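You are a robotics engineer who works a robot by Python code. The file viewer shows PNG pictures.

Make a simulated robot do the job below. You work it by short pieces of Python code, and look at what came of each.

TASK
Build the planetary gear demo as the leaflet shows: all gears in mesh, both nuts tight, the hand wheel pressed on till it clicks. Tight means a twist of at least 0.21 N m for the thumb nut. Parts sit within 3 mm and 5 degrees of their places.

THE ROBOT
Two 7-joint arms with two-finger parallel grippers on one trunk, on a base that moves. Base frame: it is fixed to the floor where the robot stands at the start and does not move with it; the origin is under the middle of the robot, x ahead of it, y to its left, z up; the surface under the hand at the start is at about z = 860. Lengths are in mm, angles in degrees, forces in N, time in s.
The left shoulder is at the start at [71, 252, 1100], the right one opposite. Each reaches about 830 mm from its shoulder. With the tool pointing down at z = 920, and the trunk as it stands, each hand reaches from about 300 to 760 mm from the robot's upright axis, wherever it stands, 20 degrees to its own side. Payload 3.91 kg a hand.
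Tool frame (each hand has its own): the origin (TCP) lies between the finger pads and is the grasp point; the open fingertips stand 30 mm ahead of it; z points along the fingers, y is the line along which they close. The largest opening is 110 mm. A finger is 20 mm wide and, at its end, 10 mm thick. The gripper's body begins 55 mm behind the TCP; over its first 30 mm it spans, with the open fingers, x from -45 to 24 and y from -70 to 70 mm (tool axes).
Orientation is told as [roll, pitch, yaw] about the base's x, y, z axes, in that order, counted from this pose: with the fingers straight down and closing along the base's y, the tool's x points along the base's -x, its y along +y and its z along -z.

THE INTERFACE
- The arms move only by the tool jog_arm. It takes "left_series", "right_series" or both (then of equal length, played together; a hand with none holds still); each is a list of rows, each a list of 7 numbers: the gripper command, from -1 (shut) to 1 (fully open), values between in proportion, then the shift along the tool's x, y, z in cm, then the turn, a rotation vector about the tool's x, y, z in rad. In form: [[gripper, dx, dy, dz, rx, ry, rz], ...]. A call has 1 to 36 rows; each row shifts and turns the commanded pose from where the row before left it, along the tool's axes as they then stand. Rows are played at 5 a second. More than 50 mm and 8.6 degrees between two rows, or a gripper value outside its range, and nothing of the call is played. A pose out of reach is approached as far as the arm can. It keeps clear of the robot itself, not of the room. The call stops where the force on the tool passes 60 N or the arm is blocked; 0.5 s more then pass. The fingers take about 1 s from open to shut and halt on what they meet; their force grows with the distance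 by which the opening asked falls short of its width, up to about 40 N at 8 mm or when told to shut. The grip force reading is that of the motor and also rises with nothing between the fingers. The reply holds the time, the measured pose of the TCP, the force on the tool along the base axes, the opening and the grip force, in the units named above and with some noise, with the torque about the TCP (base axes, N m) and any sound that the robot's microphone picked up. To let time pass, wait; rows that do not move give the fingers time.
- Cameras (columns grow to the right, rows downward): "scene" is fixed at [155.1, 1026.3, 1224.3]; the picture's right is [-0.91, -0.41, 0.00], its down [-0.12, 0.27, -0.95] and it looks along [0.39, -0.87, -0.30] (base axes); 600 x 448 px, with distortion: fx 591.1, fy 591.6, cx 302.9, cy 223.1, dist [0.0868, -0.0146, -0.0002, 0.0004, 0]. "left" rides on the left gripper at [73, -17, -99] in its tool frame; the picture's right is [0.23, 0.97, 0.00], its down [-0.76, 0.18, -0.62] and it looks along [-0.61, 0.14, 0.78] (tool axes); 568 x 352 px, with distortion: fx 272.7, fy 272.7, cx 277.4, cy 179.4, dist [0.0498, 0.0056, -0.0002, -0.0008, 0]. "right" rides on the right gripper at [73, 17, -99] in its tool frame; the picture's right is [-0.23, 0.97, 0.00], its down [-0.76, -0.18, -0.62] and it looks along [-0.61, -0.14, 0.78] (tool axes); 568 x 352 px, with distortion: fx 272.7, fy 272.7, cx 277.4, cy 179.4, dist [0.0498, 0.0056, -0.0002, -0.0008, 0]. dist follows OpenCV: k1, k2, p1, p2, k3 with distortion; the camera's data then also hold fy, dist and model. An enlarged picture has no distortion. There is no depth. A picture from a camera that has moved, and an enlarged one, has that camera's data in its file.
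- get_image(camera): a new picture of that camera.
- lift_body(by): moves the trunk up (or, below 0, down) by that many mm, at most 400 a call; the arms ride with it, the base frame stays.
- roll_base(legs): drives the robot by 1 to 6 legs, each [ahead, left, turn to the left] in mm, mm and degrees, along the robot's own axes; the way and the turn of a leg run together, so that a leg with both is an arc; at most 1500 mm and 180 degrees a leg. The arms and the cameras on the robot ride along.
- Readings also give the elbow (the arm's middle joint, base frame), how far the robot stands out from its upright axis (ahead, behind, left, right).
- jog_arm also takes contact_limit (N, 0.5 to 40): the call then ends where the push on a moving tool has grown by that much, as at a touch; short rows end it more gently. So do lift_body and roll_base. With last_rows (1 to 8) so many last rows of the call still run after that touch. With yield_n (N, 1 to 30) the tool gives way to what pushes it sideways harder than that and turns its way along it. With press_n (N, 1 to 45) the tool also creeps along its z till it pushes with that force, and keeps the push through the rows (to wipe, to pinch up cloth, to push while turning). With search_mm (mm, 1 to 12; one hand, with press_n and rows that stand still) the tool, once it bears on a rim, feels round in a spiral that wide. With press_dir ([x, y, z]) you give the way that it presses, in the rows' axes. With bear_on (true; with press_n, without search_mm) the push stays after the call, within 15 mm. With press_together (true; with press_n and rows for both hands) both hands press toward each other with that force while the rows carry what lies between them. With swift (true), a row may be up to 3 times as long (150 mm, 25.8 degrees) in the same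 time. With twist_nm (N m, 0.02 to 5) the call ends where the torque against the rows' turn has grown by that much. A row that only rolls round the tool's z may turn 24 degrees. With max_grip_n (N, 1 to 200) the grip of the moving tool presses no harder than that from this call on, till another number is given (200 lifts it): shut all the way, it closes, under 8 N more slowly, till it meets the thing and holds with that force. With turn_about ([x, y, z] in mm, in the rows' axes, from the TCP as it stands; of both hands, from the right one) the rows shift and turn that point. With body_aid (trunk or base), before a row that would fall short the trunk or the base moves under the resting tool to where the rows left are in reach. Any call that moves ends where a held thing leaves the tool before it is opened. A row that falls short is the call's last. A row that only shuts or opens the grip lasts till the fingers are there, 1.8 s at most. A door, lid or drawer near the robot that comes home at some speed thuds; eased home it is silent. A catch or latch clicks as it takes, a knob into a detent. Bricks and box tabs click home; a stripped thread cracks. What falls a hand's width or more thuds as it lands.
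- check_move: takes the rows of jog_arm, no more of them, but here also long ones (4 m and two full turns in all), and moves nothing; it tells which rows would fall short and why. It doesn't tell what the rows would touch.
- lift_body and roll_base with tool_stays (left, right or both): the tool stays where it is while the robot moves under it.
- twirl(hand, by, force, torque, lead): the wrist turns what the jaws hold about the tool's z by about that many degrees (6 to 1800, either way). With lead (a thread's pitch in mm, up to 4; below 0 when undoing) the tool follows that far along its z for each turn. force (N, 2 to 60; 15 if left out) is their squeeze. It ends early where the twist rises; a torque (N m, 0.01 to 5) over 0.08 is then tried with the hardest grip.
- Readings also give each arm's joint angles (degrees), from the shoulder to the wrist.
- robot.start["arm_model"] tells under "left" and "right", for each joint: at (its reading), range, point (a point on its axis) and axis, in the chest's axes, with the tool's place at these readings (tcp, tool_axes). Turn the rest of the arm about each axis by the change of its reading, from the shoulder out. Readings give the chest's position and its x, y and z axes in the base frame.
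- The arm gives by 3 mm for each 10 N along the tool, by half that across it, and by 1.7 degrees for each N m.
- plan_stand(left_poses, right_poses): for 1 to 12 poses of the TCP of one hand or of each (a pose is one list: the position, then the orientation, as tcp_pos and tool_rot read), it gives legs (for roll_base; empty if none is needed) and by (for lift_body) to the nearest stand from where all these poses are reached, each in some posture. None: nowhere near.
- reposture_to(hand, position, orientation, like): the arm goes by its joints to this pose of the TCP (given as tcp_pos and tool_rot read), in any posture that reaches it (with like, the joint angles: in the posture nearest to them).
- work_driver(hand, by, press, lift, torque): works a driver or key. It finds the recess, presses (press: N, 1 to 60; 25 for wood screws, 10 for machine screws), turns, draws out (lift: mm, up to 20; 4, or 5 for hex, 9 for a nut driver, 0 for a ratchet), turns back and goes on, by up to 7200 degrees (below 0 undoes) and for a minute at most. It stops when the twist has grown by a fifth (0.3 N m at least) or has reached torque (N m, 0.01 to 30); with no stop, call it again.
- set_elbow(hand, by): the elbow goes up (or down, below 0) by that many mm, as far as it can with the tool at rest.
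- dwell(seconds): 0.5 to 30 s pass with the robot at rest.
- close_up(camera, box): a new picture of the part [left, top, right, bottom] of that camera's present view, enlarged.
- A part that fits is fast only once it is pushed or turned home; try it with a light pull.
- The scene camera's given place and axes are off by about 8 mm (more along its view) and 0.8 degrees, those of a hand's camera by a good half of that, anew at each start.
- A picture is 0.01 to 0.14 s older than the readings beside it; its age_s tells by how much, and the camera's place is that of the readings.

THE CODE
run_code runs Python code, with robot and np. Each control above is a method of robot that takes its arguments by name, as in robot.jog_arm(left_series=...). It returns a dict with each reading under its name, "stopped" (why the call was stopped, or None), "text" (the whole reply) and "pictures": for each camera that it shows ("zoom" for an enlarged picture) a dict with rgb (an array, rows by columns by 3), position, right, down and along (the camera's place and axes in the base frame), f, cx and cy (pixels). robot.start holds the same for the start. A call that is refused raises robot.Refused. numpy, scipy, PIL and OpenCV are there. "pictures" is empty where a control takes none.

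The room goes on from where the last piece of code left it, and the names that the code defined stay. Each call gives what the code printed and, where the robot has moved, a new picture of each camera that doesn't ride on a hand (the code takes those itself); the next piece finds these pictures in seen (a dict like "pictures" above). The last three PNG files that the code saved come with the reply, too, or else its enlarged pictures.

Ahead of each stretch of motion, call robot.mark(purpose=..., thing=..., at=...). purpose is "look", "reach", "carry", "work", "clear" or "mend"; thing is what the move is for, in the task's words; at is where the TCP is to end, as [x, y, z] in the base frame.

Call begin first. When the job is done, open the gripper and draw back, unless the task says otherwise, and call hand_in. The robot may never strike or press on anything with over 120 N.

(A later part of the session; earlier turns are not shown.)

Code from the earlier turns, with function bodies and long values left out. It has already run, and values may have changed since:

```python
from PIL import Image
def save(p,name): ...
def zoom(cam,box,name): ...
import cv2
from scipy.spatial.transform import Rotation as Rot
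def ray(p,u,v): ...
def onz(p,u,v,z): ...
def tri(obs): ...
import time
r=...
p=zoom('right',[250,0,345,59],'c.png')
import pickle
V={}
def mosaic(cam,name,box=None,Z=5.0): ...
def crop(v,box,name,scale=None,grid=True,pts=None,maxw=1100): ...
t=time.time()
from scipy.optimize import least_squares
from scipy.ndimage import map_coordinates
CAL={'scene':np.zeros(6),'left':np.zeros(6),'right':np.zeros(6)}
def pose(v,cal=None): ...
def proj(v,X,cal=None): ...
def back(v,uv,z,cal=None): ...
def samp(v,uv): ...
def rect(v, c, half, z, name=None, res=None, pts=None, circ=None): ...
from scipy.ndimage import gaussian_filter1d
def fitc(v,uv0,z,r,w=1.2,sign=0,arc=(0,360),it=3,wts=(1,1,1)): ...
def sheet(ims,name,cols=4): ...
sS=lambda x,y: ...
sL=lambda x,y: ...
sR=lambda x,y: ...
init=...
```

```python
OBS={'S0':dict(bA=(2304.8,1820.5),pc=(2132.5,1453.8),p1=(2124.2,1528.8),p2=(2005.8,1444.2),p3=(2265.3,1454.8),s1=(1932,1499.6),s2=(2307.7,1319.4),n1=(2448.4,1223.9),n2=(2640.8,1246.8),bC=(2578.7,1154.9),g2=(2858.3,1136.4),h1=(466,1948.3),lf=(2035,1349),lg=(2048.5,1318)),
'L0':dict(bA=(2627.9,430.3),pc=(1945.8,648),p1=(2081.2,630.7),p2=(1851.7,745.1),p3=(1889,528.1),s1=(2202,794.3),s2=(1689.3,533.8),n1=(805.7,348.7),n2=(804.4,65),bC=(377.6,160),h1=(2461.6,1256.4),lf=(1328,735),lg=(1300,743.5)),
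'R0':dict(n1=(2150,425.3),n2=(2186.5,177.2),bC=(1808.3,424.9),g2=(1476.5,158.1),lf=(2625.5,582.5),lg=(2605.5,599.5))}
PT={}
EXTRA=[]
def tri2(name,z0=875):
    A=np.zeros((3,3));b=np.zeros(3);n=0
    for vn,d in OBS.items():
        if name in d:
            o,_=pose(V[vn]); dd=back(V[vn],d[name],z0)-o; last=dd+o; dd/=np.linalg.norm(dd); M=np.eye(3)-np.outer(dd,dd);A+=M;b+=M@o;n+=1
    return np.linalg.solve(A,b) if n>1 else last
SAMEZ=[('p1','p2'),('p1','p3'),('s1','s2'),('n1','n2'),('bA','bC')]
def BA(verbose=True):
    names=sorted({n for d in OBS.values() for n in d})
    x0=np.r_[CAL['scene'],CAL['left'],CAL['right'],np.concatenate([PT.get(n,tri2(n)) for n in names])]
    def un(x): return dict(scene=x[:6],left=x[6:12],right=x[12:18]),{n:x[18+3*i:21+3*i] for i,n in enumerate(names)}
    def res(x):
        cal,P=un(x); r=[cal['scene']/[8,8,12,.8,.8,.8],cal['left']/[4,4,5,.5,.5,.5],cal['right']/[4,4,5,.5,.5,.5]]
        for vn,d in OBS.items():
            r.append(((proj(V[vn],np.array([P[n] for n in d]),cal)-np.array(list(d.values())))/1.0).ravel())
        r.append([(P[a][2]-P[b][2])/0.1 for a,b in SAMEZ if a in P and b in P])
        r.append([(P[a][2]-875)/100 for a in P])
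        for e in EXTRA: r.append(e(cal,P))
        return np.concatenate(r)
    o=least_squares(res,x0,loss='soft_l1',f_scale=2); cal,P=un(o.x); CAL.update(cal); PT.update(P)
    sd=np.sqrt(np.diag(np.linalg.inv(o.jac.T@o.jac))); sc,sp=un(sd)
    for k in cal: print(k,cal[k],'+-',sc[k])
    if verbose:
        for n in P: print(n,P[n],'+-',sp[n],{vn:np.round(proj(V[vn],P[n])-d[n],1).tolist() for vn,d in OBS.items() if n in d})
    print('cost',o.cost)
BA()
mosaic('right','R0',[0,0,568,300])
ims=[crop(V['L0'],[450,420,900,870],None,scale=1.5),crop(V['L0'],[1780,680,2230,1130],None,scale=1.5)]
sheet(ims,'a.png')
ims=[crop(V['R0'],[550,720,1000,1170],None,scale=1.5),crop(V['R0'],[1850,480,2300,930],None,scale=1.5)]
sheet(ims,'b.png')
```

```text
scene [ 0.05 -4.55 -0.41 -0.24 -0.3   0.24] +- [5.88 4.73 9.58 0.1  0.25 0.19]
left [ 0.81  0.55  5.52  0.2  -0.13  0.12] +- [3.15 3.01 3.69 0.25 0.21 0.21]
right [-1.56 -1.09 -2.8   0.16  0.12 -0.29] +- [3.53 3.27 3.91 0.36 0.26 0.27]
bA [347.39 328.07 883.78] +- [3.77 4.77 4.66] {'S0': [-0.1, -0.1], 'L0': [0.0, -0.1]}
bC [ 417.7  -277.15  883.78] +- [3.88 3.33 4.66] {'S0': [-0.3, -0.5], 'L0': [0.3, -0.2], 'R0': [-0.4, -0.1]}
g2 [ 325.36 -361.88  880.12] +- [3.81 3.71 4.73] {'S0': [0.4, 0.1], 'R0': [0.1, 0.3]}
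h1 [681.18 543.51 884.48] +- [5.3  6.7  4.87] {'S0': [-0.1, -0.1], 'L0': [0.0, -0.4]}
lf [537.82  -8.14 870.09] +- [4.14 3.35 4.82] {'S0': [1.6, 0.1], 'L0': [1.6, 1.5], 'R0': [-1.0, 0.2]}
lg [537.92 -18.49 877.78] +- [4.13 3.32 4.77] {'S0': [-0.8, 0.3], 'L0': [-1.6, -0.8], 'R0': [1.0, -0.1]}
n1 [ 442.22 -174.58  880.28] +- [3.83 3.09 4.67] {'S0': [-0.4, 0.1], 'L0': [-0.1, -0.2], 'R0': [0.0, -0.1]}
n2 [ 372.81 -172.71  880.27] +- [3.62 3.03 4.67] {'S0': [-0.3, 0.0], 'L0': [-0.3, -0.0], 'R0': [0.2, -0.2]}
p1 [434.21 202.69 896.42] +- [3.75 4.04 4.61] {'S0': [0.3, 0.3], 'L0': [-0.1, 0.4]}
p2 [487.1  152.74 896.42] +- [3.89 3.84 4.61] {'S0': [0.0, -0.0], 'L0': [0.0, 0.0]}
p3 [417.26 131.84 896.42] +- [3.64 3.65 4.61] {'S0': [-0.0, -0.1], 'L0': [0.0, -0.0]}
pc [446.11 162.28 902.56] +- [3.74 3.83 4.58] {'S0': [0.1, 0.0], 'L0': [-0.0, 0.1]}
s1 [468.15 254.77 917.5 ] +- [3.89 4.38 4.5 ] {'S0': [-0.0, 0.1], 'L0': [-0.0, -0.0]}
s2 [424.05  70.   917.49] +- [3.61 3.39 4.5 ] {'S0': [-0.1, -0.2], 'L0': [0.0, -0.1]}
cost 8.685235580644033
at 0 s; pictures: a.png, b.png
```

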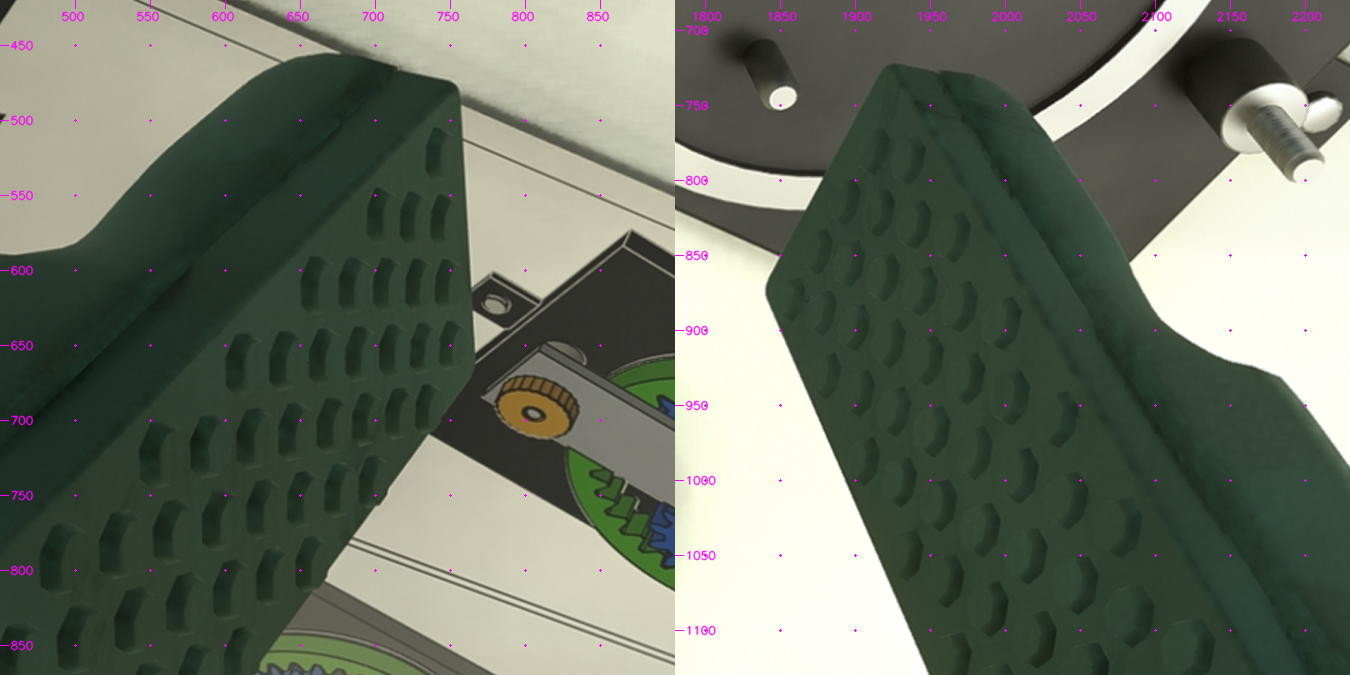

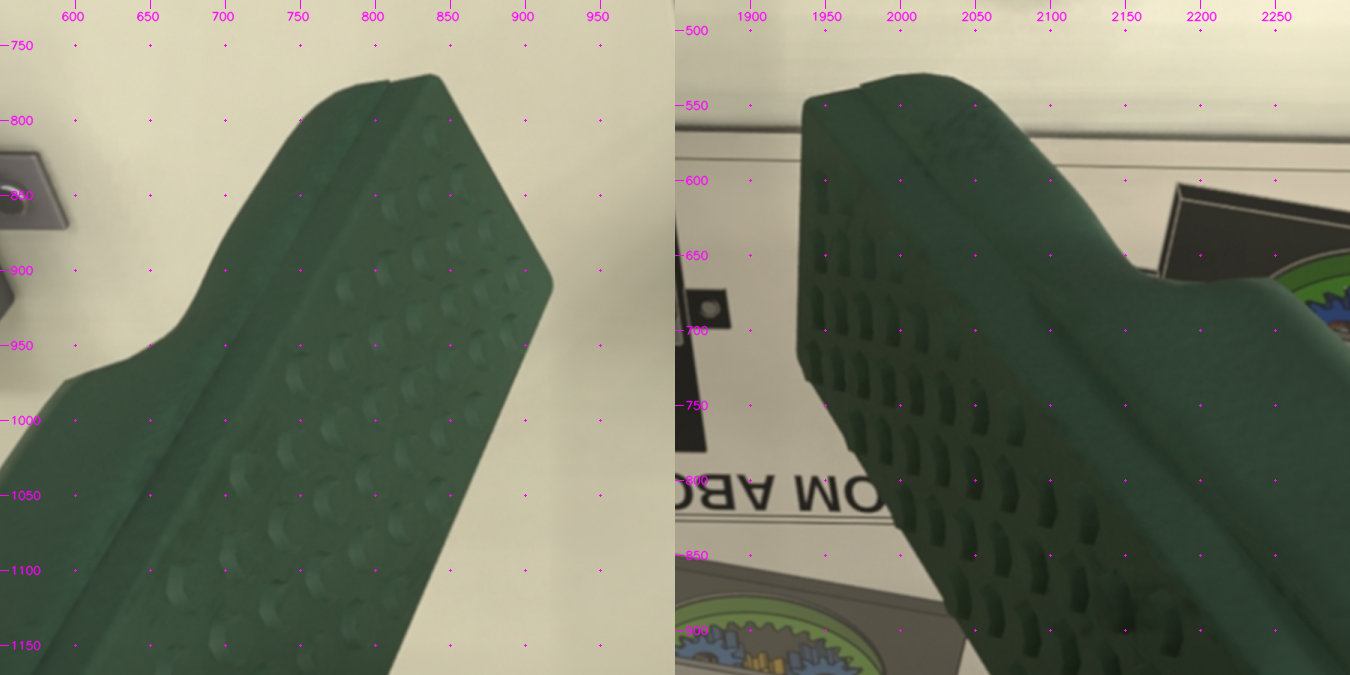

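```python
def mount(h):
    s=1 if h=='left' else -1
    a=np.arcsin(0.2273); t=np.radians(38.5)
    r=np.array([s*np.sin(a),np.cos(a),0]); u=np.array([-np.cos(a),s*np.sin(a),0])
    al=u*np.sin(t)+np.array([0,0,np.cos(t)]); dn=np.cross(al,r)
    return np.array([73,-17*s,-99.3]),np.c_[r,dn,al]
R00=np.diag([-1.,1,-1])
def rpy2R(rpy): return Rot.from_euler('xyz',rpy,degrees=True).as_matrix()@R00
def R2rpy(R_): return Rot.from_matrix(R_@R00).as_euler('xyz',degrees=True)
def toolpose(v,h=None):
    h=h or v['cam']; t,M=mount(h); Rc=np.c_[v['right'],v['down'],v['along']]
    Rt=Rot.from_matrix(Rc@M.T).as_matrix(); return v['position']-Rt@t,Rt
for n in ['L0','R0']:
    p_,R_=toolpose(V[n]); print(p_,R2rpy(R_), mount(V[n]['cam'])[1].T)
FING={'left':{(1,-1):(755.5,475),(-1,-1):(766,668),(1,1):(1922,721),(-1,1):(1839,874)},'right':{(1,-1):(842,767),(-1,-1):(920,910),(1,1):(1935,545),(-1,1):(1930,722)}}
def toolview(v):
    t,M=mount(v['cam']); w=dict(v); w.update(position=t,right=M[:,0],down=M[:,1],along=M[:,2]); return w
XP={'fing':np.array([10,55.,30])}
def fres(cal,P):
    a,b,z=P['fing']; r=[(P['fing']-[10,55.2,30])/[0.7,0.5,0.5]]
    for h,vn in [('left','L0'),('right','R0')]:
        for (sx,sy),uv in FING[h].items(): r.append((proj(toolview(V[vn]),[sx*a,sy*b,z],cal)-uv)/2.5)
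    return np.concatenate(r)
EXTRA[:]=[fres]
def BA(verbose=True):
    names=sorted({n for d in OBS.values() for n in d}); n0=len(names); names+=list(XP)
    x0=np.r_[CAL['scene'],CAL['left'],CAL['right'],np.concatenate([PT[n] if n in PT else XP[n] if n in XP else tri2(n) for n in names])]
    def un(x): return dict(scene=x[:6],left=x[6:12],right=x[12:18]),{n:x[18+3*i:21+3*i] for i,n in enumerate(names)}
    def res(x):
        cal,P=un(x); r=[cal['scene']/[8,8,12,.8,.8,.8],cal['left']/[4,4,5,.5,.5,.5],cal['right']/[4,4,5,.5,.5,.5]]
        for vn,d in OBS.items():
            r.append(((proj(V[vn],np.array([P[n] for n in d]),cal)-np.array(list(d.values())))/1.0).ravel())
        r.append([(P[a][2]-P[b][2])/0.1 for a,b in SAMEZ if a in P and b in P])
        r.append([(P[a][2]-875)/100 for a in names[:n0]])
        for e in EXTRA: r.append(e(cal,P))
        return np.concatenate(r)
    o=least_squares(res,x0,loss='soft_l1',f_scale=2); cal,P=un(o.x); CAL.update(cal); PT.update(P)
    sd=np.sqrt(np.diag(np.linalg.inv(o.jac.T@o.jac))); sc,sp=un(sd)
    for k in cal: print(k,cal[k],'+-',sc[k])
    if verbose:
        for n in P: print(n,P[n],'+-',sp[n],{vn:np.round(proj(V[vn],P[n])-d[n],1).tolist() for vn,d in OBS.items() if n in d})
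    print('cost',o.cost)
BA(); print(fres(CAL,PT))
```

```text
[ 364.13  -27.48 1173.81] [-0.09 -0.03  0.07] [[ 0.23  0.97  0.  ]
 [-0.76  0.18 -0.62]
 [-0.61  0.14  0.78]]
[ 325.31 -383.93 1196.51] [-0.12 -0.05  0.05] [[-0.23  0.97  0.  ]
 [-0.76 -0.18 -0.62]
 [-0.61 -0.14  0.78]]
scene [-5.45  5.58 -3.54 -0.24 -0.29  0.21] +- [2.17 2.39 5.81 0.1  0.12 0.17]
left [ 3.78 -1.05 14.36  0.3  -0.11  0.13] +- [0.43 0.65 1.41 0.22 0.15 0.08]
right [ 0.39 -5.4   6.29  0.13  0.29 -0.23] +- [0.34 0.64 1.49 0.21 0.11 0.1 ]
bA [350.4  333.51 873.97] +- [1.44 2.2  1.98] {'S0': [-0.0, 0.0], 'L0': [-0.0, -0.0]}
bC [ 421.03 -274.39  873.97] +- [1.48 0.62 1.98] {'S0': [-0.1, -0.6], 'L0': [0.4, -0.2], 'R0': [-0.3, 0.1]}
g2 [ 328.5  -359.32  870.31] +- [1.35 0.63 2.04] {'S0': [0.2, 0.1], 'R0': [0.0, 0.1]}
h1 [685.41 549.5  874.37] +- [2.31 3.72 2.22] {'S0': [-0.1, -0.1], 'L0': [0.0, -0.2]}
lf [541.58  -4.13 860.14] +- [1.82 0.94 2.22] {'S0': [1.6, 0.0], 'L0': [1.8, 1.6], 'R0': [-1.1, 0.1]}
lg [541.69 -14.54 867.83] +- [1.8  0.9  2.19] {'S0': [-0.8, 0.3], 'L0': [-1.4, -0.7], 'R0': [0.9, -0.1]}
n1 [ 445.68 -171.42  870.28] +- [1.51 0.57 2.  ] {'S0': [-0.3, 0.2], 'L0': [-0.1, -0.2], 'R0': [0.1, 0.0]}
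n2 [ 376.03 -169.64  870.27] +- [1.36 0.54 1.99] {'S0': [-0.2, 0.2], 'L0': [-0.5, 0.1], 'R0': [0.4, -0.2]}
p1 [437.59 207.54 886.57] +- [1.42 1.59 2.01] {'S0': [0.3, 0.3], 'L0': [-0.1, 0.3]}
p2 [490.69 157.35 886.57] +- [1.56 1.42 2.01] {'S0': [0.0, -0.1], 'L0': [0.0, 0.0]}
p3 [420.59 136.41 886.57] +- [1.36 1.23 2.01] {'S0': [-0.1, -0.1], 'L0': [0.0, -0.1]}
pc [449.56 166.96 892.73] +- [1.43 1.4  2.  ] {'S0': [0.0, 0.0], 'L0': [-0.0, 0.0]}
s1 [471.66 259.81 907.72] +- [1.49 1.86 1.95] {'S0': [-0.1, -0.0], 'L0': [-0.0, -0.2]}
s2 [427.45  74.3  907.72] +- [1.32 0.94 1.95] {'S0': [-0.2, -0.2], 'L0': [0.0, -0.2]}
fing [ 9.8  55.71 29.82] +- [0.14 0.56 0.51] {}
cost 14.415851254497793
[-0.29  1.02 -0.36 -0.05 -0.19  0.27  0.01  0.06  0.08 -0.17  0.23 -0.33
  0.26  0.5  -0.2  -0.27  0.06  0.12 -0.29]
at 0 s; pictures: none, as the robot has not moved
```

```python
S=V['S0']
ims=[crop(S,[2820,1170,3040,1420],None,scale=3),crop(S,[2220,1780,2390,1930],None,scale=4)]
sheet(ims,'a.png')
for n,uv,z in [('g1',sS(1199,210),870.3),('g3',sS(1361,119),870.3),('bB',sS(1267,181),874),('sun',sS(1279.5,154),870.3),('wheel',sS(658,98),875),('ring',sS(632,207),870.3),('h0',sS(299,395),874.4),('h2',sS(445,334),874.4)]:
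    print(n,back(S,uv,z))
ims=[rect(S,back(S,sS(1199,210),870.3),35,870.3,res=.2),rect(S,back(S,sS(1361,119),870.3),35,870.3,res=.2),rect(S,back(S,sS(1279.5,154),870.3),35,870.3,res=.2),rect(V['R0'],PT['g2'],35,870.3,res=.2,circ=[(*PT['g2'][:2],24.5)]),rect(V['R0'],PT['n1'],35,870.3,res=.2,circ=[(*PT['n1'][:2],15)]),rect(V['R0'],PT['bC'],35,874,res=.2)]
sheet(ims,'b.png',3)
c=back(S,sS(632,207),870.3)
ims=[rect(V['L0'],c,90,870.3,res=.25),rect(V['L0'],PT['pc'],126,872,res=.35)]
sheet(ims,'c.png',3)
```

```text
Traceback (most recent call last):
  File "code11", line 3, in <module>
    ims=[crop(S,[2820,1170,3040,1420],None,scale=3),crop(S,[2220,1780,2390,1930],None,scale=4)]
         ~~~~^^^^^^^^^^^^^^^^^^^^^^^^^^^^^^^^^^^^^^
  File "code7", line 39, in crop
    im=cv2.warpAffine(src,M,(int((x1-x0)*scale),int((y1-y0)*scale)),flags=cv2.INTER_CUBIC)
cv2.error: OpenCV(4.12.0) /io/opencv/modules/imgproc/src/imgwarp.cpp:2729: error: (-215:Assertion failed) (M0.type() == CV_32F || M0.type() == CV_64F) && M0.rows == 2 && M0.cols == 3 in function 'warpAffine'
at 0 s; pictures: none, as the robot has not moved
```

```python
S=V['S0']
ims=[crop(S,[2820,1170,3040,1420],None,scale=3.),crop(S,[2220,1780,2390,1930],None,scale=4.)]
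sheet(ims,'a.png')
for n,uv,z in [('g1',sS(1199,210),870.3),('g3',sS(1361,119),870.3),('bB',sS(1267,181),874),('sun',sS(1279.5,154),870.3),('wheel',sS(658,98),875),('ring',sS(632,207),870.3),('h0',sS(299,395),874.4),('h2',sS(445,334),874.4)]:
    print(n,back(S,uv,z))
ims=[rect(S,back(S,sS(1199,210),870.3),35,870.3,res=.2),rect(S,back(S,sS(1361,119),870.3),35,870.3,res=.2),rect(S,back(S,sS(1279.5,154),870.3),35,870.3,res=.2),rect(V['R0'],PT['g2'],35,870.3,res=.2,circ=[(*PT['g2'][:2],24.5)]),rect(V['R0'],PT['n1'],35,870.3,res=.2,circ=[(*PT['n1'][:2],15)]),rect(V['R0'],PT['bC'],35,874,res=.2)]
sheet(ims,'b.png',3)
c=back(S,sS(632,207),870.3)
ims=[rect(V['L0'],c,90,870.3,res=.25),rect(V['L0'],PT['pc'],126,872,res=.35)]
sheet(ims,'c.png',3)
```

```text
g1 [309.57 -17.98 870.3 ]
g3 [ 231.56 -293.57  870.3 ]
bB [275.97 -88.13 874.  ]
sun [ 277.69 -170.27  870.3 ]
wheel [ 760.7  -115.23  875.  ]
ring [655.18 126.44 870.3 ]
h0 [663.12 456.9  874.4 ]
h2 [640.83 364.2  874.4 ]
at 0 s; pictures: a.png, b.png, c.png
```

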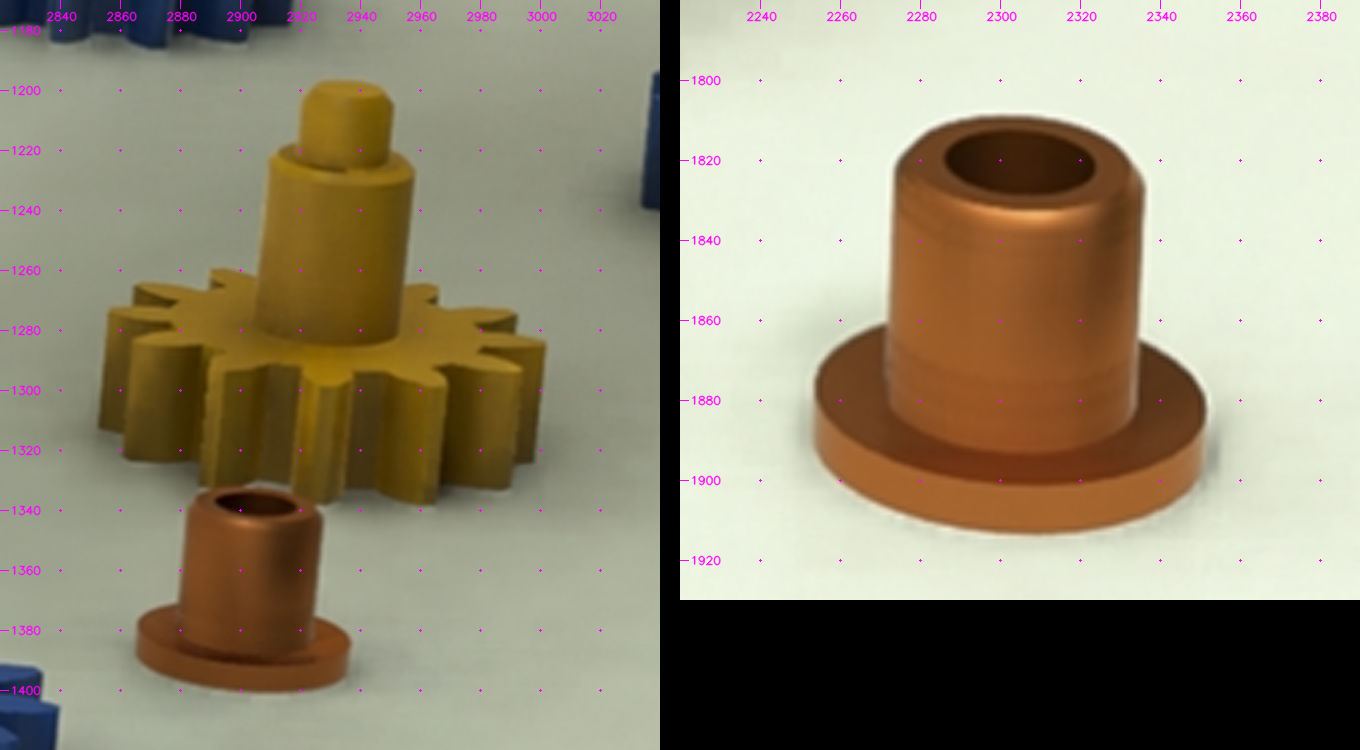

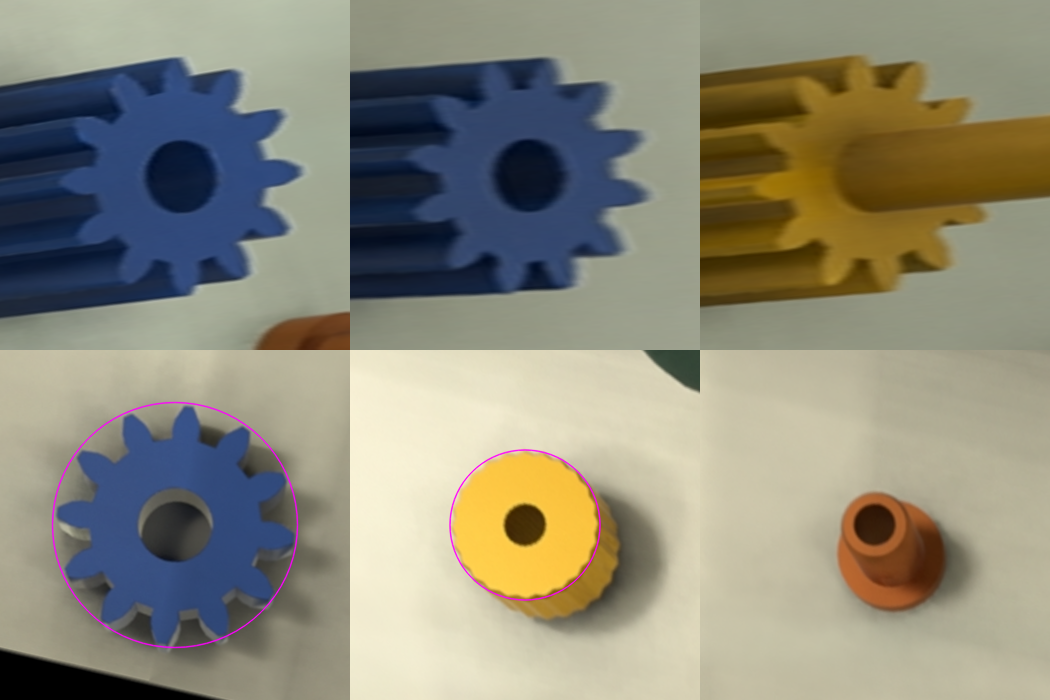

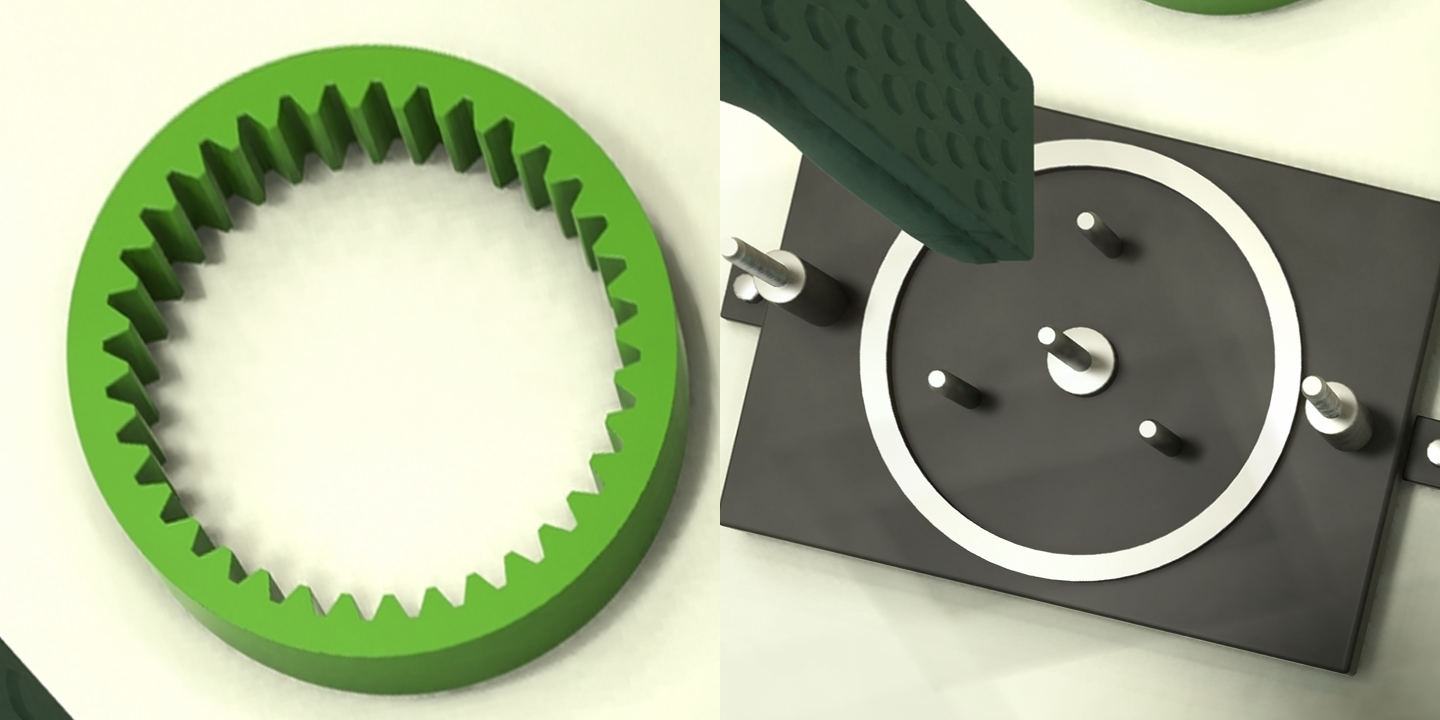

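```python
from scipy.spatial.transform import Slerp
from scipy.interpolate import PchipInterpolator
def cur(h):
    p=robot.get_image(camera=h)['pictures'][h]
    return toolpose({k:np.array(p[k],float) for k in ['position','right','down','along']},h)
def Y(yaw): return rpy2R([0,0,yaw])
gcmd=lambda w: float(np.clip(w/55-1,-1,1))
GW={'left':110,'right':110}
def to_rows(p0,R0_,poses,ws):
    rows=[];p=np.array(p0,float);R_=R0_
    for (q,Q),w in zip(poses,ws):
        rows.append([gcmd(w),*(R_.T@(np.array(q)-p)/10),*Rot.from_matrix(R_.T@Q).as_rotvec()]); p=np.array(q,float);R_=Q
    return [[float(x) for x in r] for r in rows]
def curve(pts,blend=50):
    pts=[np.array(p,float) for p in pts]; out=[pts[0]]
    for i in range(1,len(pts)-1):
        a,b,c=pts[i-1:i+2]; la=np.linalg.norm(a-b); lc=np.linalg.norm(c-b)
        da=min(blend,la*(0.6 if i==1 else 0.5)); dc=min(blend,lc*(0.6 if i==len(pts)-2 else 0.5))
        A=b+(a-b)/la*da; C=b+(c-b)/lc*dc
        out+=[(1-t)**2*A+2*t*(1-t)*b+t*t*C for t in np.linspace(0,1,20)]
    out.append(pts[-1]); out=np.array(out); s=np.r_[0,np.cumsum(np.linalg.norm(np.diff(out,axis=0),axis=1)+1e-9)]
    return out,s
def prof(n,ramp=0.3):
    t=(np.arange(n*20)+0.5)/(n*20); v=np.minimum(1,np.minimum(t,1-t)/ramp); v=np.sin(v*np.pi/2); c=np.cumsum(v); return (c/c[-1])[19::20]
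def plan(h,wps,R1=None,w=None,n=None,step=40,rstep=7.5,start=None,rspan=(0,1),wspan=(0,0.7),blend=50):
    p0,R0_=start if start is not None else cur(h)
    if R1 is None: R1=R0_
    if np.isscalar(R1): R1=Y(R1)
    if w is None: w=GW[h]
    C,s=curve([p0]+list(wps),blend); rv=Rot.from_matrix(R0_.T@R1).as_rotvec()
    def mk(n):
        u=prof(n); ur=np.clip((u-rspan[0])/(rspan[1]-rspan[0]),0,1); uw=np.clip((u-wspan[0])/(wspan[1]-wspan[0]),0,1)
        poses=[(np.array([np.interp(a*s[-1],s,C[:,k]) for k in range(3)]),R0_@Rot.from_rotvec(rv*b).as_matrix()) for a,b in zip(u,ur)]
        return to_rows(p0,R0_,poses,GW[h]+(w-GW[h])*uw)
    if n is not None: return mk(n)
    for n in range(2,80):
        rows=mk(n); a=np.array(rows)
        if np.linalg.norm(a[:,1:4],axis=1).max()*10<=step and np.degrees(np.linalg.norm(a[:,4:],axis=1).max())<=rstep: return rows
LAST={}
def show(r,hs=('left','right')):
    LAST.update({k:v for k,v in r.items() if k!='pictures'})
    print('t',r.get('time'),'stopped:',r['stopped'])
    for h in hs: print(' ',h,*[f"{k}={np.array(r[h+'_'+kk]).tolist()}" for k,kk in [('p','tcp_pos'),('rot','tool_rot'),('F','wrist_force'),('T','ft_torque'),('w','width'),('gf','finger_force'),('q','joint angles')]])
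    for l in r['text'].split('\n'):
        if not l.startswith(('time','left_','right_','trunk','robot x','stands','chest')) or 'mean' in l: print('  >',l)
def jog(left=None,right=None,**kw):
    a={}
    if left is not None: a['left_series']=left
    if right is not None: a['right_series']=right
    r=robot.jog_arm(**a,**kw)
    for h,x in [('left',left),('right',right)]:
        if x is not None: GW[h]=(x[-1][0]+1)*55
    show(r,[h for h,x in [('left',left),('right',right)] if x is not None]); return r
def chk(h,poses):
    p0,R0_=cur(h); rows=to_rows(p0,R0_,[(p,Y(y) if np.isscalar(y) else y) for p,y in poses],[GW[h]]*len(poses))
    return robot.check_move(**{h+'_series':rows})['text']
print(chk('left',[((350,333,960),0),((350,333,891),0),((350,333,960),0),((437,207,960),0),((437,207,903),0)]))
for n,q in dict(bC=(421,-274),bB=(276,-88),g1=(310,-18),g2=(328,-359),g3=(231,-294),sun=(278,-170),p1=(437,207),p2=(490,157)).items():
    for y in [-15,15,45,77]:
        print(n,y,chk('right',[((*q,980),y),((*q,888),y)]))
print(back(S,np.array([285,87])*5.9,1100),back(S,np.array([285,87])*5.9,1120),back(S,np.array([393,76])*5.9,1100))
```

```text
every row is in reach
bC -15 every row is in reach
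bC 15 every row is in reach
bC 45 every row is in reach
bC 77 right hand would fall short: row 1, 2 (row 1: joint 1, 6, 7 at its end (1 is at the shoulder); short by 71.0 mm and 21.0 degrees; another posture of the arm reaches the last pose; with body_aid the robot looks for a place from which the rows are in reach)
bB -15 right hand would fall short: row 1, 2 (row 1: the arm would meet the robot's body; short by 144.0 mm and 6.0 degrees; another posture of the arm reaches the last pose; with body_aid the robot looks for a place from which the rows are in reach)
bB 15 right hand would fall short: row 1, 2 (row 1: the arm would meet the robot's body; short by 128.0 mm and 5.0 degrees; another posture of the arm reaches the last pose; with body_aid the robot looks for a place from which the rows are in reach)
bB 45 right hand would fall short: row 1, 2 (row 1: the arm would meet the robot's body; short by 79.0 mm and 10.0 degrees; another posture of the arm reaches the last pose; with body_aid the robot looks for a place from which the rows are in reach)
bB 77 right hand would fall short: row 1, 2 (row 1: joint 2 at its end (1 is at the shoulder); short by 28.0 mm and 6.0 degrees; another posture of the arm reaches the last pose; with body_aid the robot looks for a place from which the rows are in reach)
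g1 -15 right hand would fall short: row 1, 2 (row 1: the arm would meet the other arm; short by 113.0 mm and 4.0 degrees; another posture of the arm reaches the last pose; with body_aid the robot looks for a place from which the rows are in reach)
g1 15 right hand would fall short: row 1, 2 (row 1: the arm would meet the robot's body; short by 143.0 mm and 5.0 degrees; another posture of the arm reaches the last pose; with body_aid the robot looks for a place from which the rows are in reach)
g1 45 right hand would fall short: row 1, 2 (row 1: the arm would meet the other arm; short by 113.0 mm and 12.0 degrees; another posture of the arm reaches the last pose; with body_aid the robot looks for a place from which the rows are in reach)
g1 77 right hand would fall short: row 1, 2 (row 1: the arm would meet the other arm; short by 114.0 mm and 20.0 degrees; another posture of the arm reaches the last pose; with body_aid the robot looks for a place from which the rows are in reach)
g2 -15 every row is in reach
g2 15 every row is in reach
g2 45 every row is in reach
g2 77 right hand would fall short: row 1, 2 (row 1: joint 7 at its end (1 is at the shoulder); short by 94.0 mm and 33.0 degrees; another posture of the arm reaches the last pose; with body_aid the robot looks for a place from which the rows are in reach)
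g3 -15 right hand would fall short: row 1, 2 (row 1: joint 4 at its end (1 is at the shoulder); short by 91.0 mm and 5.0 degrees; the last pose is in reach with the trunk moved by 150.0 mm; with body_aid the robot looks for a place from which the rows are in reach)
g3 15 right hand would fall short: row 1, 2 (row 1: joint 4 at its end (1 is at the shoulder); short by 91.0 mm and 5.0 degrees; the last pose is in reach with the trunk moved by 150.0 mm; with body_aid the robot looks for a place from which the rows are in reach)
g3 45 right hand would fall short: row 1, 2 (row 1: joint 4 at its end (1 is at the shoulder); short by 91.0 mm and 16.0 degrees; the last pose is in reach with the trunk moved by 150.0 mm; with body_aid the robot looks for a place from which the rows are in reach)
g3 77 right hand would fall short: row 1, 2 (row 1: joint 4 at its end (1 is at the shoulder); short by 91.0 mm and 28.0 degrees; the last pose is in reach with the trunk moved by 150.0 mm; with body_aid the robot looks for a place from which the rows are in reach)
sun -15 right hand would fall short: row 1, 2 (row 1: joint 4 at its end (1 is at the shoulder); short by 78.0 mm and 4.0 degrees; the last pose is in reach with the trunk moved by 100.0 mm; with body_aid the robot looks for a place from which the rows are in reach)
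sun 15 right hand would fall short: row 1, 2 (row 1: joint 4 at its end (1 is at the shoulder); short by 78.0 mm and 4.0 degrees; the last pose is in reach with the trunk moved by 100.0 mm; with body_aid the robot looks for a place from which the rows are in reach)
sun 45 right hand would fall short: row 1, 2 (row 1: joint 4 at its end (1 is at the shoulder); short by 78.0 mm and 11.0 degrees; the last pose is in reach with the trunk moved by 100.0 mm; with body_aid the robot looks for a place from which the rows are in reach)
sun 77 right hand would fall short: row 1, 2 (row 1: joint 4 at its end (1 is at the shoulder); short by 81.0 mm and 20.0 degrees; the last pose is in reach with the trunk moved by 100.0 mm; with body_aid the robot looks for a place from which the rows are in reach)
p1 -15 right hand would fall short: row 1, 2 (row 1: the arm would meet the other arm; short by 366.0 mm and 8.0 degrees; no clear posture reaches the last pose from here; it does with the base 71.0 mm ahead and 71.0 to the left; it does with the tool turned by [13.0, 7.0, 0.0] degrees about the base axes; with body_aid the robot looks for a place from which the rows are in reach)
p1 15 right hand would fall short: row 1, 2 (row 1: the arm would meet the other arm; short by 366.0 mm and 9.0 degrees; no clear posture reaches the last pose from here; it does with the base 71.0 mm ahead and 71.0 to the left; it does with the tool turned by [14.0, 4.0, 0.0] degrees about the base axes; with body_aid the robot looks for a place from which the rows are in reach)
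p1 45 right hand would fall short: row 1, 2 (row 1: the arm would meet the other arm; short by 366.0 mm and 26.0 degrees; no clear posture reaches the last pose from here; it does with the base 71.0 mm ahead and 71.0 to the left; it does with the tool turned by [15.0, 0.0, 0.0] degrees about the base axes; with body_aid the robot looks for a place from which the rows are in reach)
p1 77 right hand would fall short: row 1, 2 (row 1: the arm would meet the other arm; short by 366.0 mm and 44.0 degrees; no clear posture reaches the last pose from here; it does with the base 71.0 mm ahead and 71.0 to the left; it does with the tool turned by [13.0, 8.0, 0.0] degrees about the base axes; with body_aid the robot looks for a place from which the rows are in reach)
p2 -15 right hand would fall short: row 1, 2 (row 1: the arm would meet the other arm; short by 312.0 mm and 8.0 degrees; no clear posture reaches the last pose from here; it does with the base 100.0 mm ahead and 0.0 to the left; it does with the tool turned by [13.0, 7.0, 0.0] degrees about the base axes; with body_aid the robot looks for a place from which the rows are in reach)
p2 15 right hand would fall short: row 1, 2 (row 1: the arm would meet the other arm; short by 312.0 mm and 8.0 degrees; another posture of the arm reaches the last pose; with body_aid the robot looks for a place from which the rows are in reach)
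p2 45 right hand would fall short: row 1, 2 (row 1: the arm would meet the other arm; short by 312.0 mm and 23.0 degrees; another posture of the arm reaches the last pose; with body_aid the robot looks for a place from which the rows are in reach)
p2 77 right hand would fall short: row 1, 2 (row 1: the arm would meet the other arm; short by 312.0 mm and 40.0 degrees; another posture of the arm reaches the last pose; with body_aid the robot looks for a place from which the rows are in reach)
[ 825.6 -322.4 1100. ] [ 714.36  -96.53 1120.  ] [ 694.42 -826.58 1100.  ]
at 0 s; pictures: scene
```

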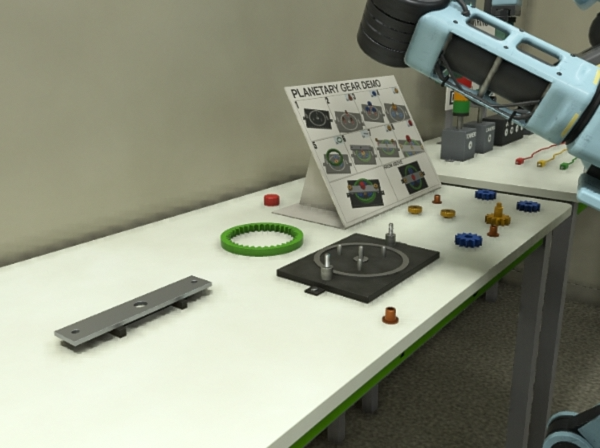

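```python
AM=robot.start['arm_model']
def fk(h,q,allp=False):
    m=AM[h]; Rm=np.eye(3); t=np.zeros(3); pts=[]
    for i in range(7):
        a=np.array(m['axis'][i]);p=np.array(m['point'][i]); pts.append(Rm@p+t)
        Ri=Rot.from_rotvec(a/np.linalg.norm(a)*np.radians(q[i]-m['at'][i])).as_matrix()
        t=t+Rm@(p-Ri@p); Rm=Rm@Ri
    P=Rm@np.array(m['tcp'])+t; Rt=Rm@np.array(m['tool_axes']).T
    return (P,Rt,np.array(pts)) if allp else (P,Rt)
CH=(np.array(robot.start['chest position']),np.array(robot.start['chest axes']).T)
for h in AM:
    P,Rt=fk(h,robot.start[h+'_joint angles']); print(CH[0]+CH[1]@P, R2rpy(CH[1]@Rt), R2rpy(CH[1]@Rt.T))
picks=dict(bC=(421,-274),bB=(276,-88),g1=(310,-18),g2=(328,-359),g3=(231,-294),sun=(278,-170))
for y in [15,45]:
  for z in [888,960]:
    rp=[[*q,z,0,0,y] for q in picks.values()]+[[490,157,z+15,0,0,17],[420,136,z+15,0,0,47],[437,207,z+15,0,0,77]]
    print(y,z,robot.plan_stand(right_poses=rp)['text'])
    print(y,z,robot.plan_stand(right_poses=rp,left_poses=[[350,333,z,0,0,0],[437,207,z,0,0,0],[600,126,z,0,0,-60],[663,457,z,0,0,77]])['text'])
```

```text
[ 363.02  -27.93 1175.51] [-0.04  0.02  0.01] [-0.06 59.53 -0.02]
[ 325.32 -383.39 1198.05] [0.02 0.02 0.03] [ 0.06 59.53  0.07]
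15 888 legs: [[0.0, 150.0, 0.0]]
by: 100.0
15 888 legs: [[75.0, 300.0, 0.0], [0.0, 0.0, -15.0]]
by: 100.0
15 960 legs: [[-75.0, 225.0, 0.0]]
by: 0.0
15 960 legs: [[75.0, 300.0, 0.0], [0.0, 0.0, -15.0]]
by: 100.0
45 888 legs: [[0.0, 150.0, 0.0]]
by: 100.0
45 888 legs: [[75.0, 300.0, 0.0], [0.0, 0.0, -15.0]]
by: 100.0
45 960 legs: [[-75.0, 225.0, 0.0]]
by: 0.0
45 960 legs: [[75.0, 300.0, 0.0], [0.0, 0.0, -15.0]]
by: 100.0
at 0 s; pictures: scene
```

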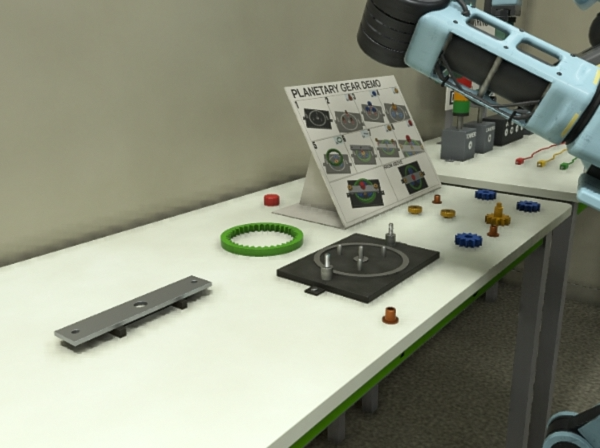

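```python
lf=PT['lf']; lr=back(V['R0'],(1373,560),860.1); e=(lr-lf); print(lr,np.linalg.norm(e)); e/=np.linalg.norm(e); print(e)
def onplane(v,uv,p0,n):
    o,_=pose(v); d=back(v,uv,800)-o; return o+d*((np.array(p0)-o)@n)/(d@n)
tl=onplane(S,(np.array([275+87/2.65-23.3,65+57/2.65])+.5)*5.9,lf,e)
crop(S,[1500,380,2700,1400],'a.png')
print('table edge',back(S,sS(1474,121),856.3),back(S,sS(900,555),856.3),back(V['L0'],sL(1250,22),856.3),back(V['L0'],sL(1470,188),856.3))
print('back edge',back(S,sS(0,268),856.3),back(S,sS(750,47),856.3))
def armgeom(h):
    m=AM[h]; return np.array(m['range'])
def ik(h,P,Rt,q0,wm=0.02):
    rg=armgeom(h); mid=rg.mean(1); half=(rg[:,1]-rg[:,0])/2
    def f(q):
        p,r=fk(h,q); return np.r_[(p-P)/10,Rot.from_matrix(r@Rt.T).as_rotvec()*20,wm*((q-mid)/half)**3]
    o=least_squares(f,np.clip(q0,rg[:,0]+1,rg[:,1]-1),bounds=(rg[:,0],rg[:,1]),max_nfev=60,x_scale=30)
    return o.x,np.linalg.norm(o.fun[:6])*10,np.minimum(o.x-rg[:,0],rg[:,1]-o.x)
def chest(x,y,hd,z=1210,pitch=15,cx=40):
    Rz=Rot.from_euler('z',hd,degrees=True).as_matrix()
    return np.array([x,y,0])+Rz@[cx,0,z],Rz@Rot.from_euler('y',pitch,degrees=True).as_matrix()
def test(C,h,poses,q0):
    for n,(p,y) in poses.items():
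        Rt=Y(y) if np.isscalar(y) else y
        q,er,mg=ik(h,C[1].T@(np.array(p)-C[0]),C[1].T@Rt,q0,0.1); el=C[0]+C[1]@fk(h,q,True)[2][3]
        print('  ',h,n,np.round(q),'err %.1f'%er,'margin %.0f j%d'%(mg.min(),mg.argmin()+1),'elbow',np.round(el))
RP=dict(bC=((421,-274,890),0),bB=((276,-88,890),15),g1=((310,-18,890),15),g2=((328,-359,890),0),g3=((231,-294,890),0),sun=((278,-170,905),0),p1=((437,207,903),77),p1b=((437,207,903),-43),p2=((490,157,903),17),p3=((420,136,903),17),p3h=((420,136,980),17),bBh=((276,-88,980),15))
LP=dict(bA=((350,333,890),-20),bAh=((350,333,980),-20),p1=((437,207,903),-40),ring=((610,170,890),-130),ring2=((655,195,890),0),bar=((663,457,890),-103),bar2=((450,167,910),-103))
for st in [(0,150,0),(0,220,-10),(-30,200,0)]:
    print(st); C=chest(*st); test(C,'right',RP,[40,60,30,100,-40,80,-100]); test(C,'left',LP,[60,50,-60,100,-20,80,0])
```

```text
[ 440.65 -414.59  860.1 ] 422.68982123985313
[-0.24 -0.97 -0.  ]
table edge [ 150.25 -376.65  856.3 ] [353.22 449.9  856.3 ] [284.38 210.54 856.3 ] [324.59 377.43 856.3 ]
back edge [982.13 354.2  856.3 ] [ 799.74 -384.59  856.3 ]
(0, 150, 0)
   right bC [  77.   76.  -79.  109. -102.   77. -146.] err 0.0 margin 26 j7 elbow [ 159. -417. 1158.]
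   right bB [  70.   63.  -84.  144. -119.   88. -115.] err 4.3 margin 0 j4 elbow [ 205. -386. 1105.]
   right g1 [  92.   46. -104.  137. -114.   81. -101.] err 0.0 margin 7 j4 elbow [ 304. -321. 1141.]
   right g2 [ -30.   77.   30.  116. -106.   80. -161.] err 0.0 margin 11 j7 elbow [  34. -429. 1143.]
   right g3 [ -44.   60.   41.  138. -116.   87. -155.] err 0.0 margin 6 j4 elbow [ -57. -400. 1109.]
   right sun [  49.   81.  -59.  144. -114.   82. -118.] err 1.6 margin 0 j4 elbow [ 116. -426. 1148.]
   right p1 [ 101.    3. -104.   89.  -94.   76. -170.] err 0.0 margin 2 j7 elbow [ 392.  -88. 1172.]
   right p1b [  99.    3. -102.   89.  -96.   78.  -50.] err 0.0 margin 26 j2 elbow [ 390.  -90. 1162.]
   right p2 [  99.    9. -102.   84.  -95.   77. -121.] err 0.0 margin 32 j2 elbow [ 390. -126. 1165.]
   right p3 [ 100.   15. -104.  103.  -98.   76. -108.] err 0.0 margin 38 j2 elbow [ 386. -161. 1170.]
   right p3h [ 110.   16. -102.  106.  -88.   79. -108.] err 0.0 margin 36 j6 elbow [ 387. -165. 1229.]
   right bBh [  70.   59.  -61.  144.  -97.  104. -115.] err 26.3 margin 0 j4 elbow [ 224. -375. 1105.]
   left bA [  93.   48. -103.  130. -110.   79. -115.] err 0.0 margin 14 j4 elbow [ 297.  629. 1148.]
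   left bAh [ 108.   49. -101.  135.  -95.   83. -114.] err 0.0 margin 9 j4 elbow [ 299.  635. 1211.]
   left p1 [  98.   22. -102.  105.   80.  -78.   44.] err 0.0 margin 37 j6 elbow [ 375.  501. 1162.]
   left ring [ 95.   0. -96.  47. -94.  79.  98.] err 0.0 margin 23 j2 elbow [ 386.  373. 1142.]
   left ring2 [  93.  -12.  -90.   14.  -95.   79. -153.] err 0.3 margin 11 j2 elbow [ 372.  303. 1139.]
   left bar [ 94.  25. -93.  42. -91.  78.  94.] err 0.0 margin 37 j6 elbow [ 367.  517. 1145.]
   left bar2 [ 97.  16. -98.  97. -99.  81. 160.] err 0.0 margin 12 j7 elbow [ 384.  463. 1155.]
(0, 220, -10)
   right bC [  91.   63.  -92.   93.  -97.   76. -160.] err 0.0 margin 12 j7 elbow [ 132. -348. 1161.]
   right bB [  83.   64.  -94.  137. -114.   81. -131.] err 0.0 margin 7 j4 elbow [ 121. -348. 1139.]
   right g1 [  94.   48. -103.  131. -110.   79. -119.] err 0.0 margin 13 j4 elbow [ 212. -302. 1149.]
   right g2 [  77.   81.  -79.   98.  -97.   74. -172.] err 0.0 margin 0 j7 elbow [  33. -370. 1170.]
   right g3 [ -31.   78.   27.  123. -108.   79. -162.] err 0.0 margin 10 j7 elbow [ -64. -358. 1147.]
   right sun [  79.   77.  -85.  132. -108.   79. -133.] err 0.0 margin 12 j4 elbow [  51. -368. 1162.]
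   right p1 [ 109.   -1. -114.   92.  -90.   66. -172.] err 15.2 margin 0 j7 elbow [ 348.  -66. 1214.]
   right p1b [  99.    2. -102.   88.  -96.   78.  -59.] err 0.0 margin 25 j2 elbow [ 343.  -79. 1161.]
   right p2 [  99.    6. -102.   81.  -94.   77. -131.] err 0.0 margin 29 j2 elbow [ 340. -103. 1164.]
   right p3 [ 100.   14. -104.  101.  -97.   76. -119.] err 0.0 margin 37 j2 elbow [ 328. -148. 1171.]
   right p3h [ 110.   15. -102.  104.  -88.   79. -119.] err 0.0 margin 36 j6 elbow [ 328. -153. 1228.]
   right bBh [ 103.   66.  -95.  142.  -97.   86. -129.] err 0.0 margin 2 j4 elbow [ 122. -355. 1195.]
   left bA [  92.   47. -103.  134. -112.   80.  -99.] err 0.0 margin 10 j4 elbow [ 379.  634. 1142.]
   left bAh [ 108.   47. -101.  139.  -95.   83.  -98.] err 0.0 margin 5 j4 elbow [ 384.  637. 1212.]
   left p1 [  97.   24. -100.  106.   79.  -80.   54.] err 0.0 margin 35 j6 elbow [ 428.  509. 1154.]
   left ring [ 95.   7. -97.  54. -93.  78. 109.] err 0.0 margin 30 j2 elbow [ 428.  410. 1145.]
   left ring2 [  95.    3.  -95.   38.  -92.   79. -134.] err 0.0 margin 26 j2 elbow [ 423.  389. 1142.]
   left bar [ 94.  40. -93.  64. -93.  77. 111.] err 0.0 margin 38 j6 elbow [ 399.  601. 1150.]
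   left bar2 [  95.   17.  -96.   98. -101.   83.  169.] err 0.0 margin 3 j7 elbow [ 431.  472. 1145.]
(-30, 200, 0)
   right bC [  83.   75.  -85.   98.  -98.   75. -156.] err 0.0 margin 16 j7 elbow [ 138. -365. 1164.]
   right bB [  74.   72.  -86.  140. -115.   81. -126.] err 0.0 margin 4 j4 elbow [ 142. -360. 1140.]
   right g1 [  90.   56. -100.  133. -112.   80. -114.] err 0.0 margin 11 j4 elbow [ 233. -310. 1144.]
   right g2 [ -23.   83.   22.  103. -100.   75. -170.] err 0.0 margin 2 j7 elbow [  32. -383. 1162.]
   right g3 [ -42.   63.   43.  127. -112.   86. -163.] err 0.0 margin 9 j7 elbow [ -69. -358. 1114.]
   right sun [  45.   86.  -53.  136. -109.   77. -129.] err 0.0 margin 8 j4 elbow [  68. -382. 1174.]
   right p1 [ 107.    8. -112.   92.  -90.   68. -172.] err 8.4 margin 0 j7 elbow [ 363.  -72. 1207.]
   right p1b [  99.   10. -102.   90.  -96.   77.  -56.] err 0.0 margin 33 j2 elbow [ 360.  -83. 1165.]
   right p2 [  99.   15. -101.   83.  -94.   77. -128.] err 0.0 margin 38 j2 elbow [ 356. -111. 1166.]
   right p3 [ 100.   23. -103.  103.  -98.   76. -116.] err 0.0 margin 39 j6 elbow [ 346. -153. 1170.]
   right p3h [ 110.   24. -102.  106.  -88.   79. -116.] err 0.0 margin 36 j6 elbow [ 345. -158. 1225.]
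   right bBh [  86.   74.  -78.  144.  -98.   90. -126.] err 3.2 margin 0 j4 elbow [ 142. -365. 1173.]
   left bA [  96.   37. -104.  122. -106.   77. -113.] err 0.0 margin 22 j4 elbow [ 308.  629. 1155.]
   left bAh [ 110.   38. -102.  126.  -92.   81. -112.] err 0.0 margin 18 j4 elbow [ 309.  635. 1221.]
   left p1 [ 96.  13. -98.  92.  81. -80.  40.] err 0.0 margin 35 j6 elbow [ 356.  499. 1151.]
   left ring [ 93. -20. -91.  11. -95.  77.  82.] err 10.7 margin 3 j2 elbow [ 324.  309. 1141.]
   left ring2 [  93.  -17.  -88.   11.  -98.   73. -152.] err 33.1 margin 6 j2 elbow [ 333.  327. 1142.]
   left bar [ 93.   6. -84.  11. -97.  79.  82.] err 2.2 margin 9 j4 elbow [ 357.  455. 1140.]
   left bar2 [ 98.   6. -99.  83. -96.  80. 155.] err 0.0 margin 17 j7 elbow [ 360.  456. 1159.]
at 0 s; pictures: a.png
```

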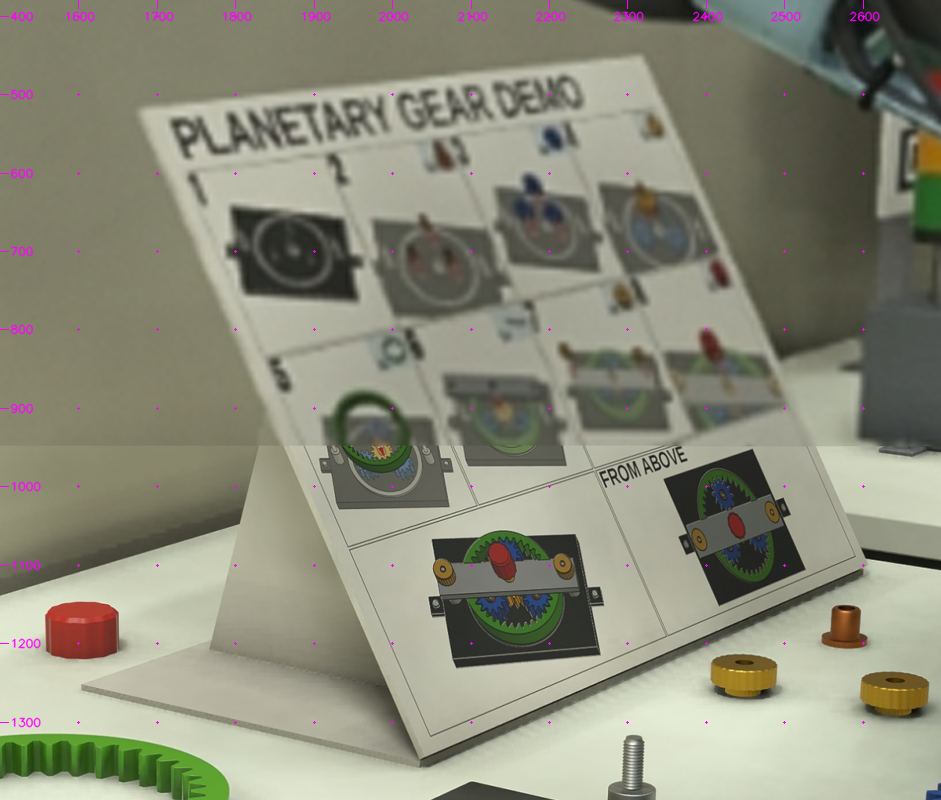

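```python
print('leaf top-left',onplane(S,(1677,517),lf,e),'foot',back(S,(1603,1257),858))
robot.mark(purpose='reach',thing='base plate of the planetary gear demo',at=[367,166,1174])
r=robot.roll_base(legs=[[20,280,-14]]); show(r); print(r['robot x, y, heading'])
```

```text
leaf top-left [ 688.34  -40.24 1123.72] foot [726.83 -48.44 858.  ]
t 3.1 stopped: None
  left p=[399.5, 155.2, 1173.9] rot=[0.0, 0.1, -13.6] F=[-0.3, -0.9, 0.0] T=[0.0, -0.02, -0.02] w=109.9 gf=0.0 q=[142.9, 5.4, -67.7, 93.2, -63.8, 111.1, -82.6]
  right p=[279.2, -181.5, 1197.7] rot=[-0.1, 0.0, -13.6] F=[0.3, 0.6, 0.6] T=[-0.01, 0.02, -0.02] w=109.9 gf=0.1 q=[35.7, 120.0, 29.3, 112.5, -46.9, 106.4, -144.5]
[52.1, 266.1, -13.5]
at 3 s; pictures: scene
```

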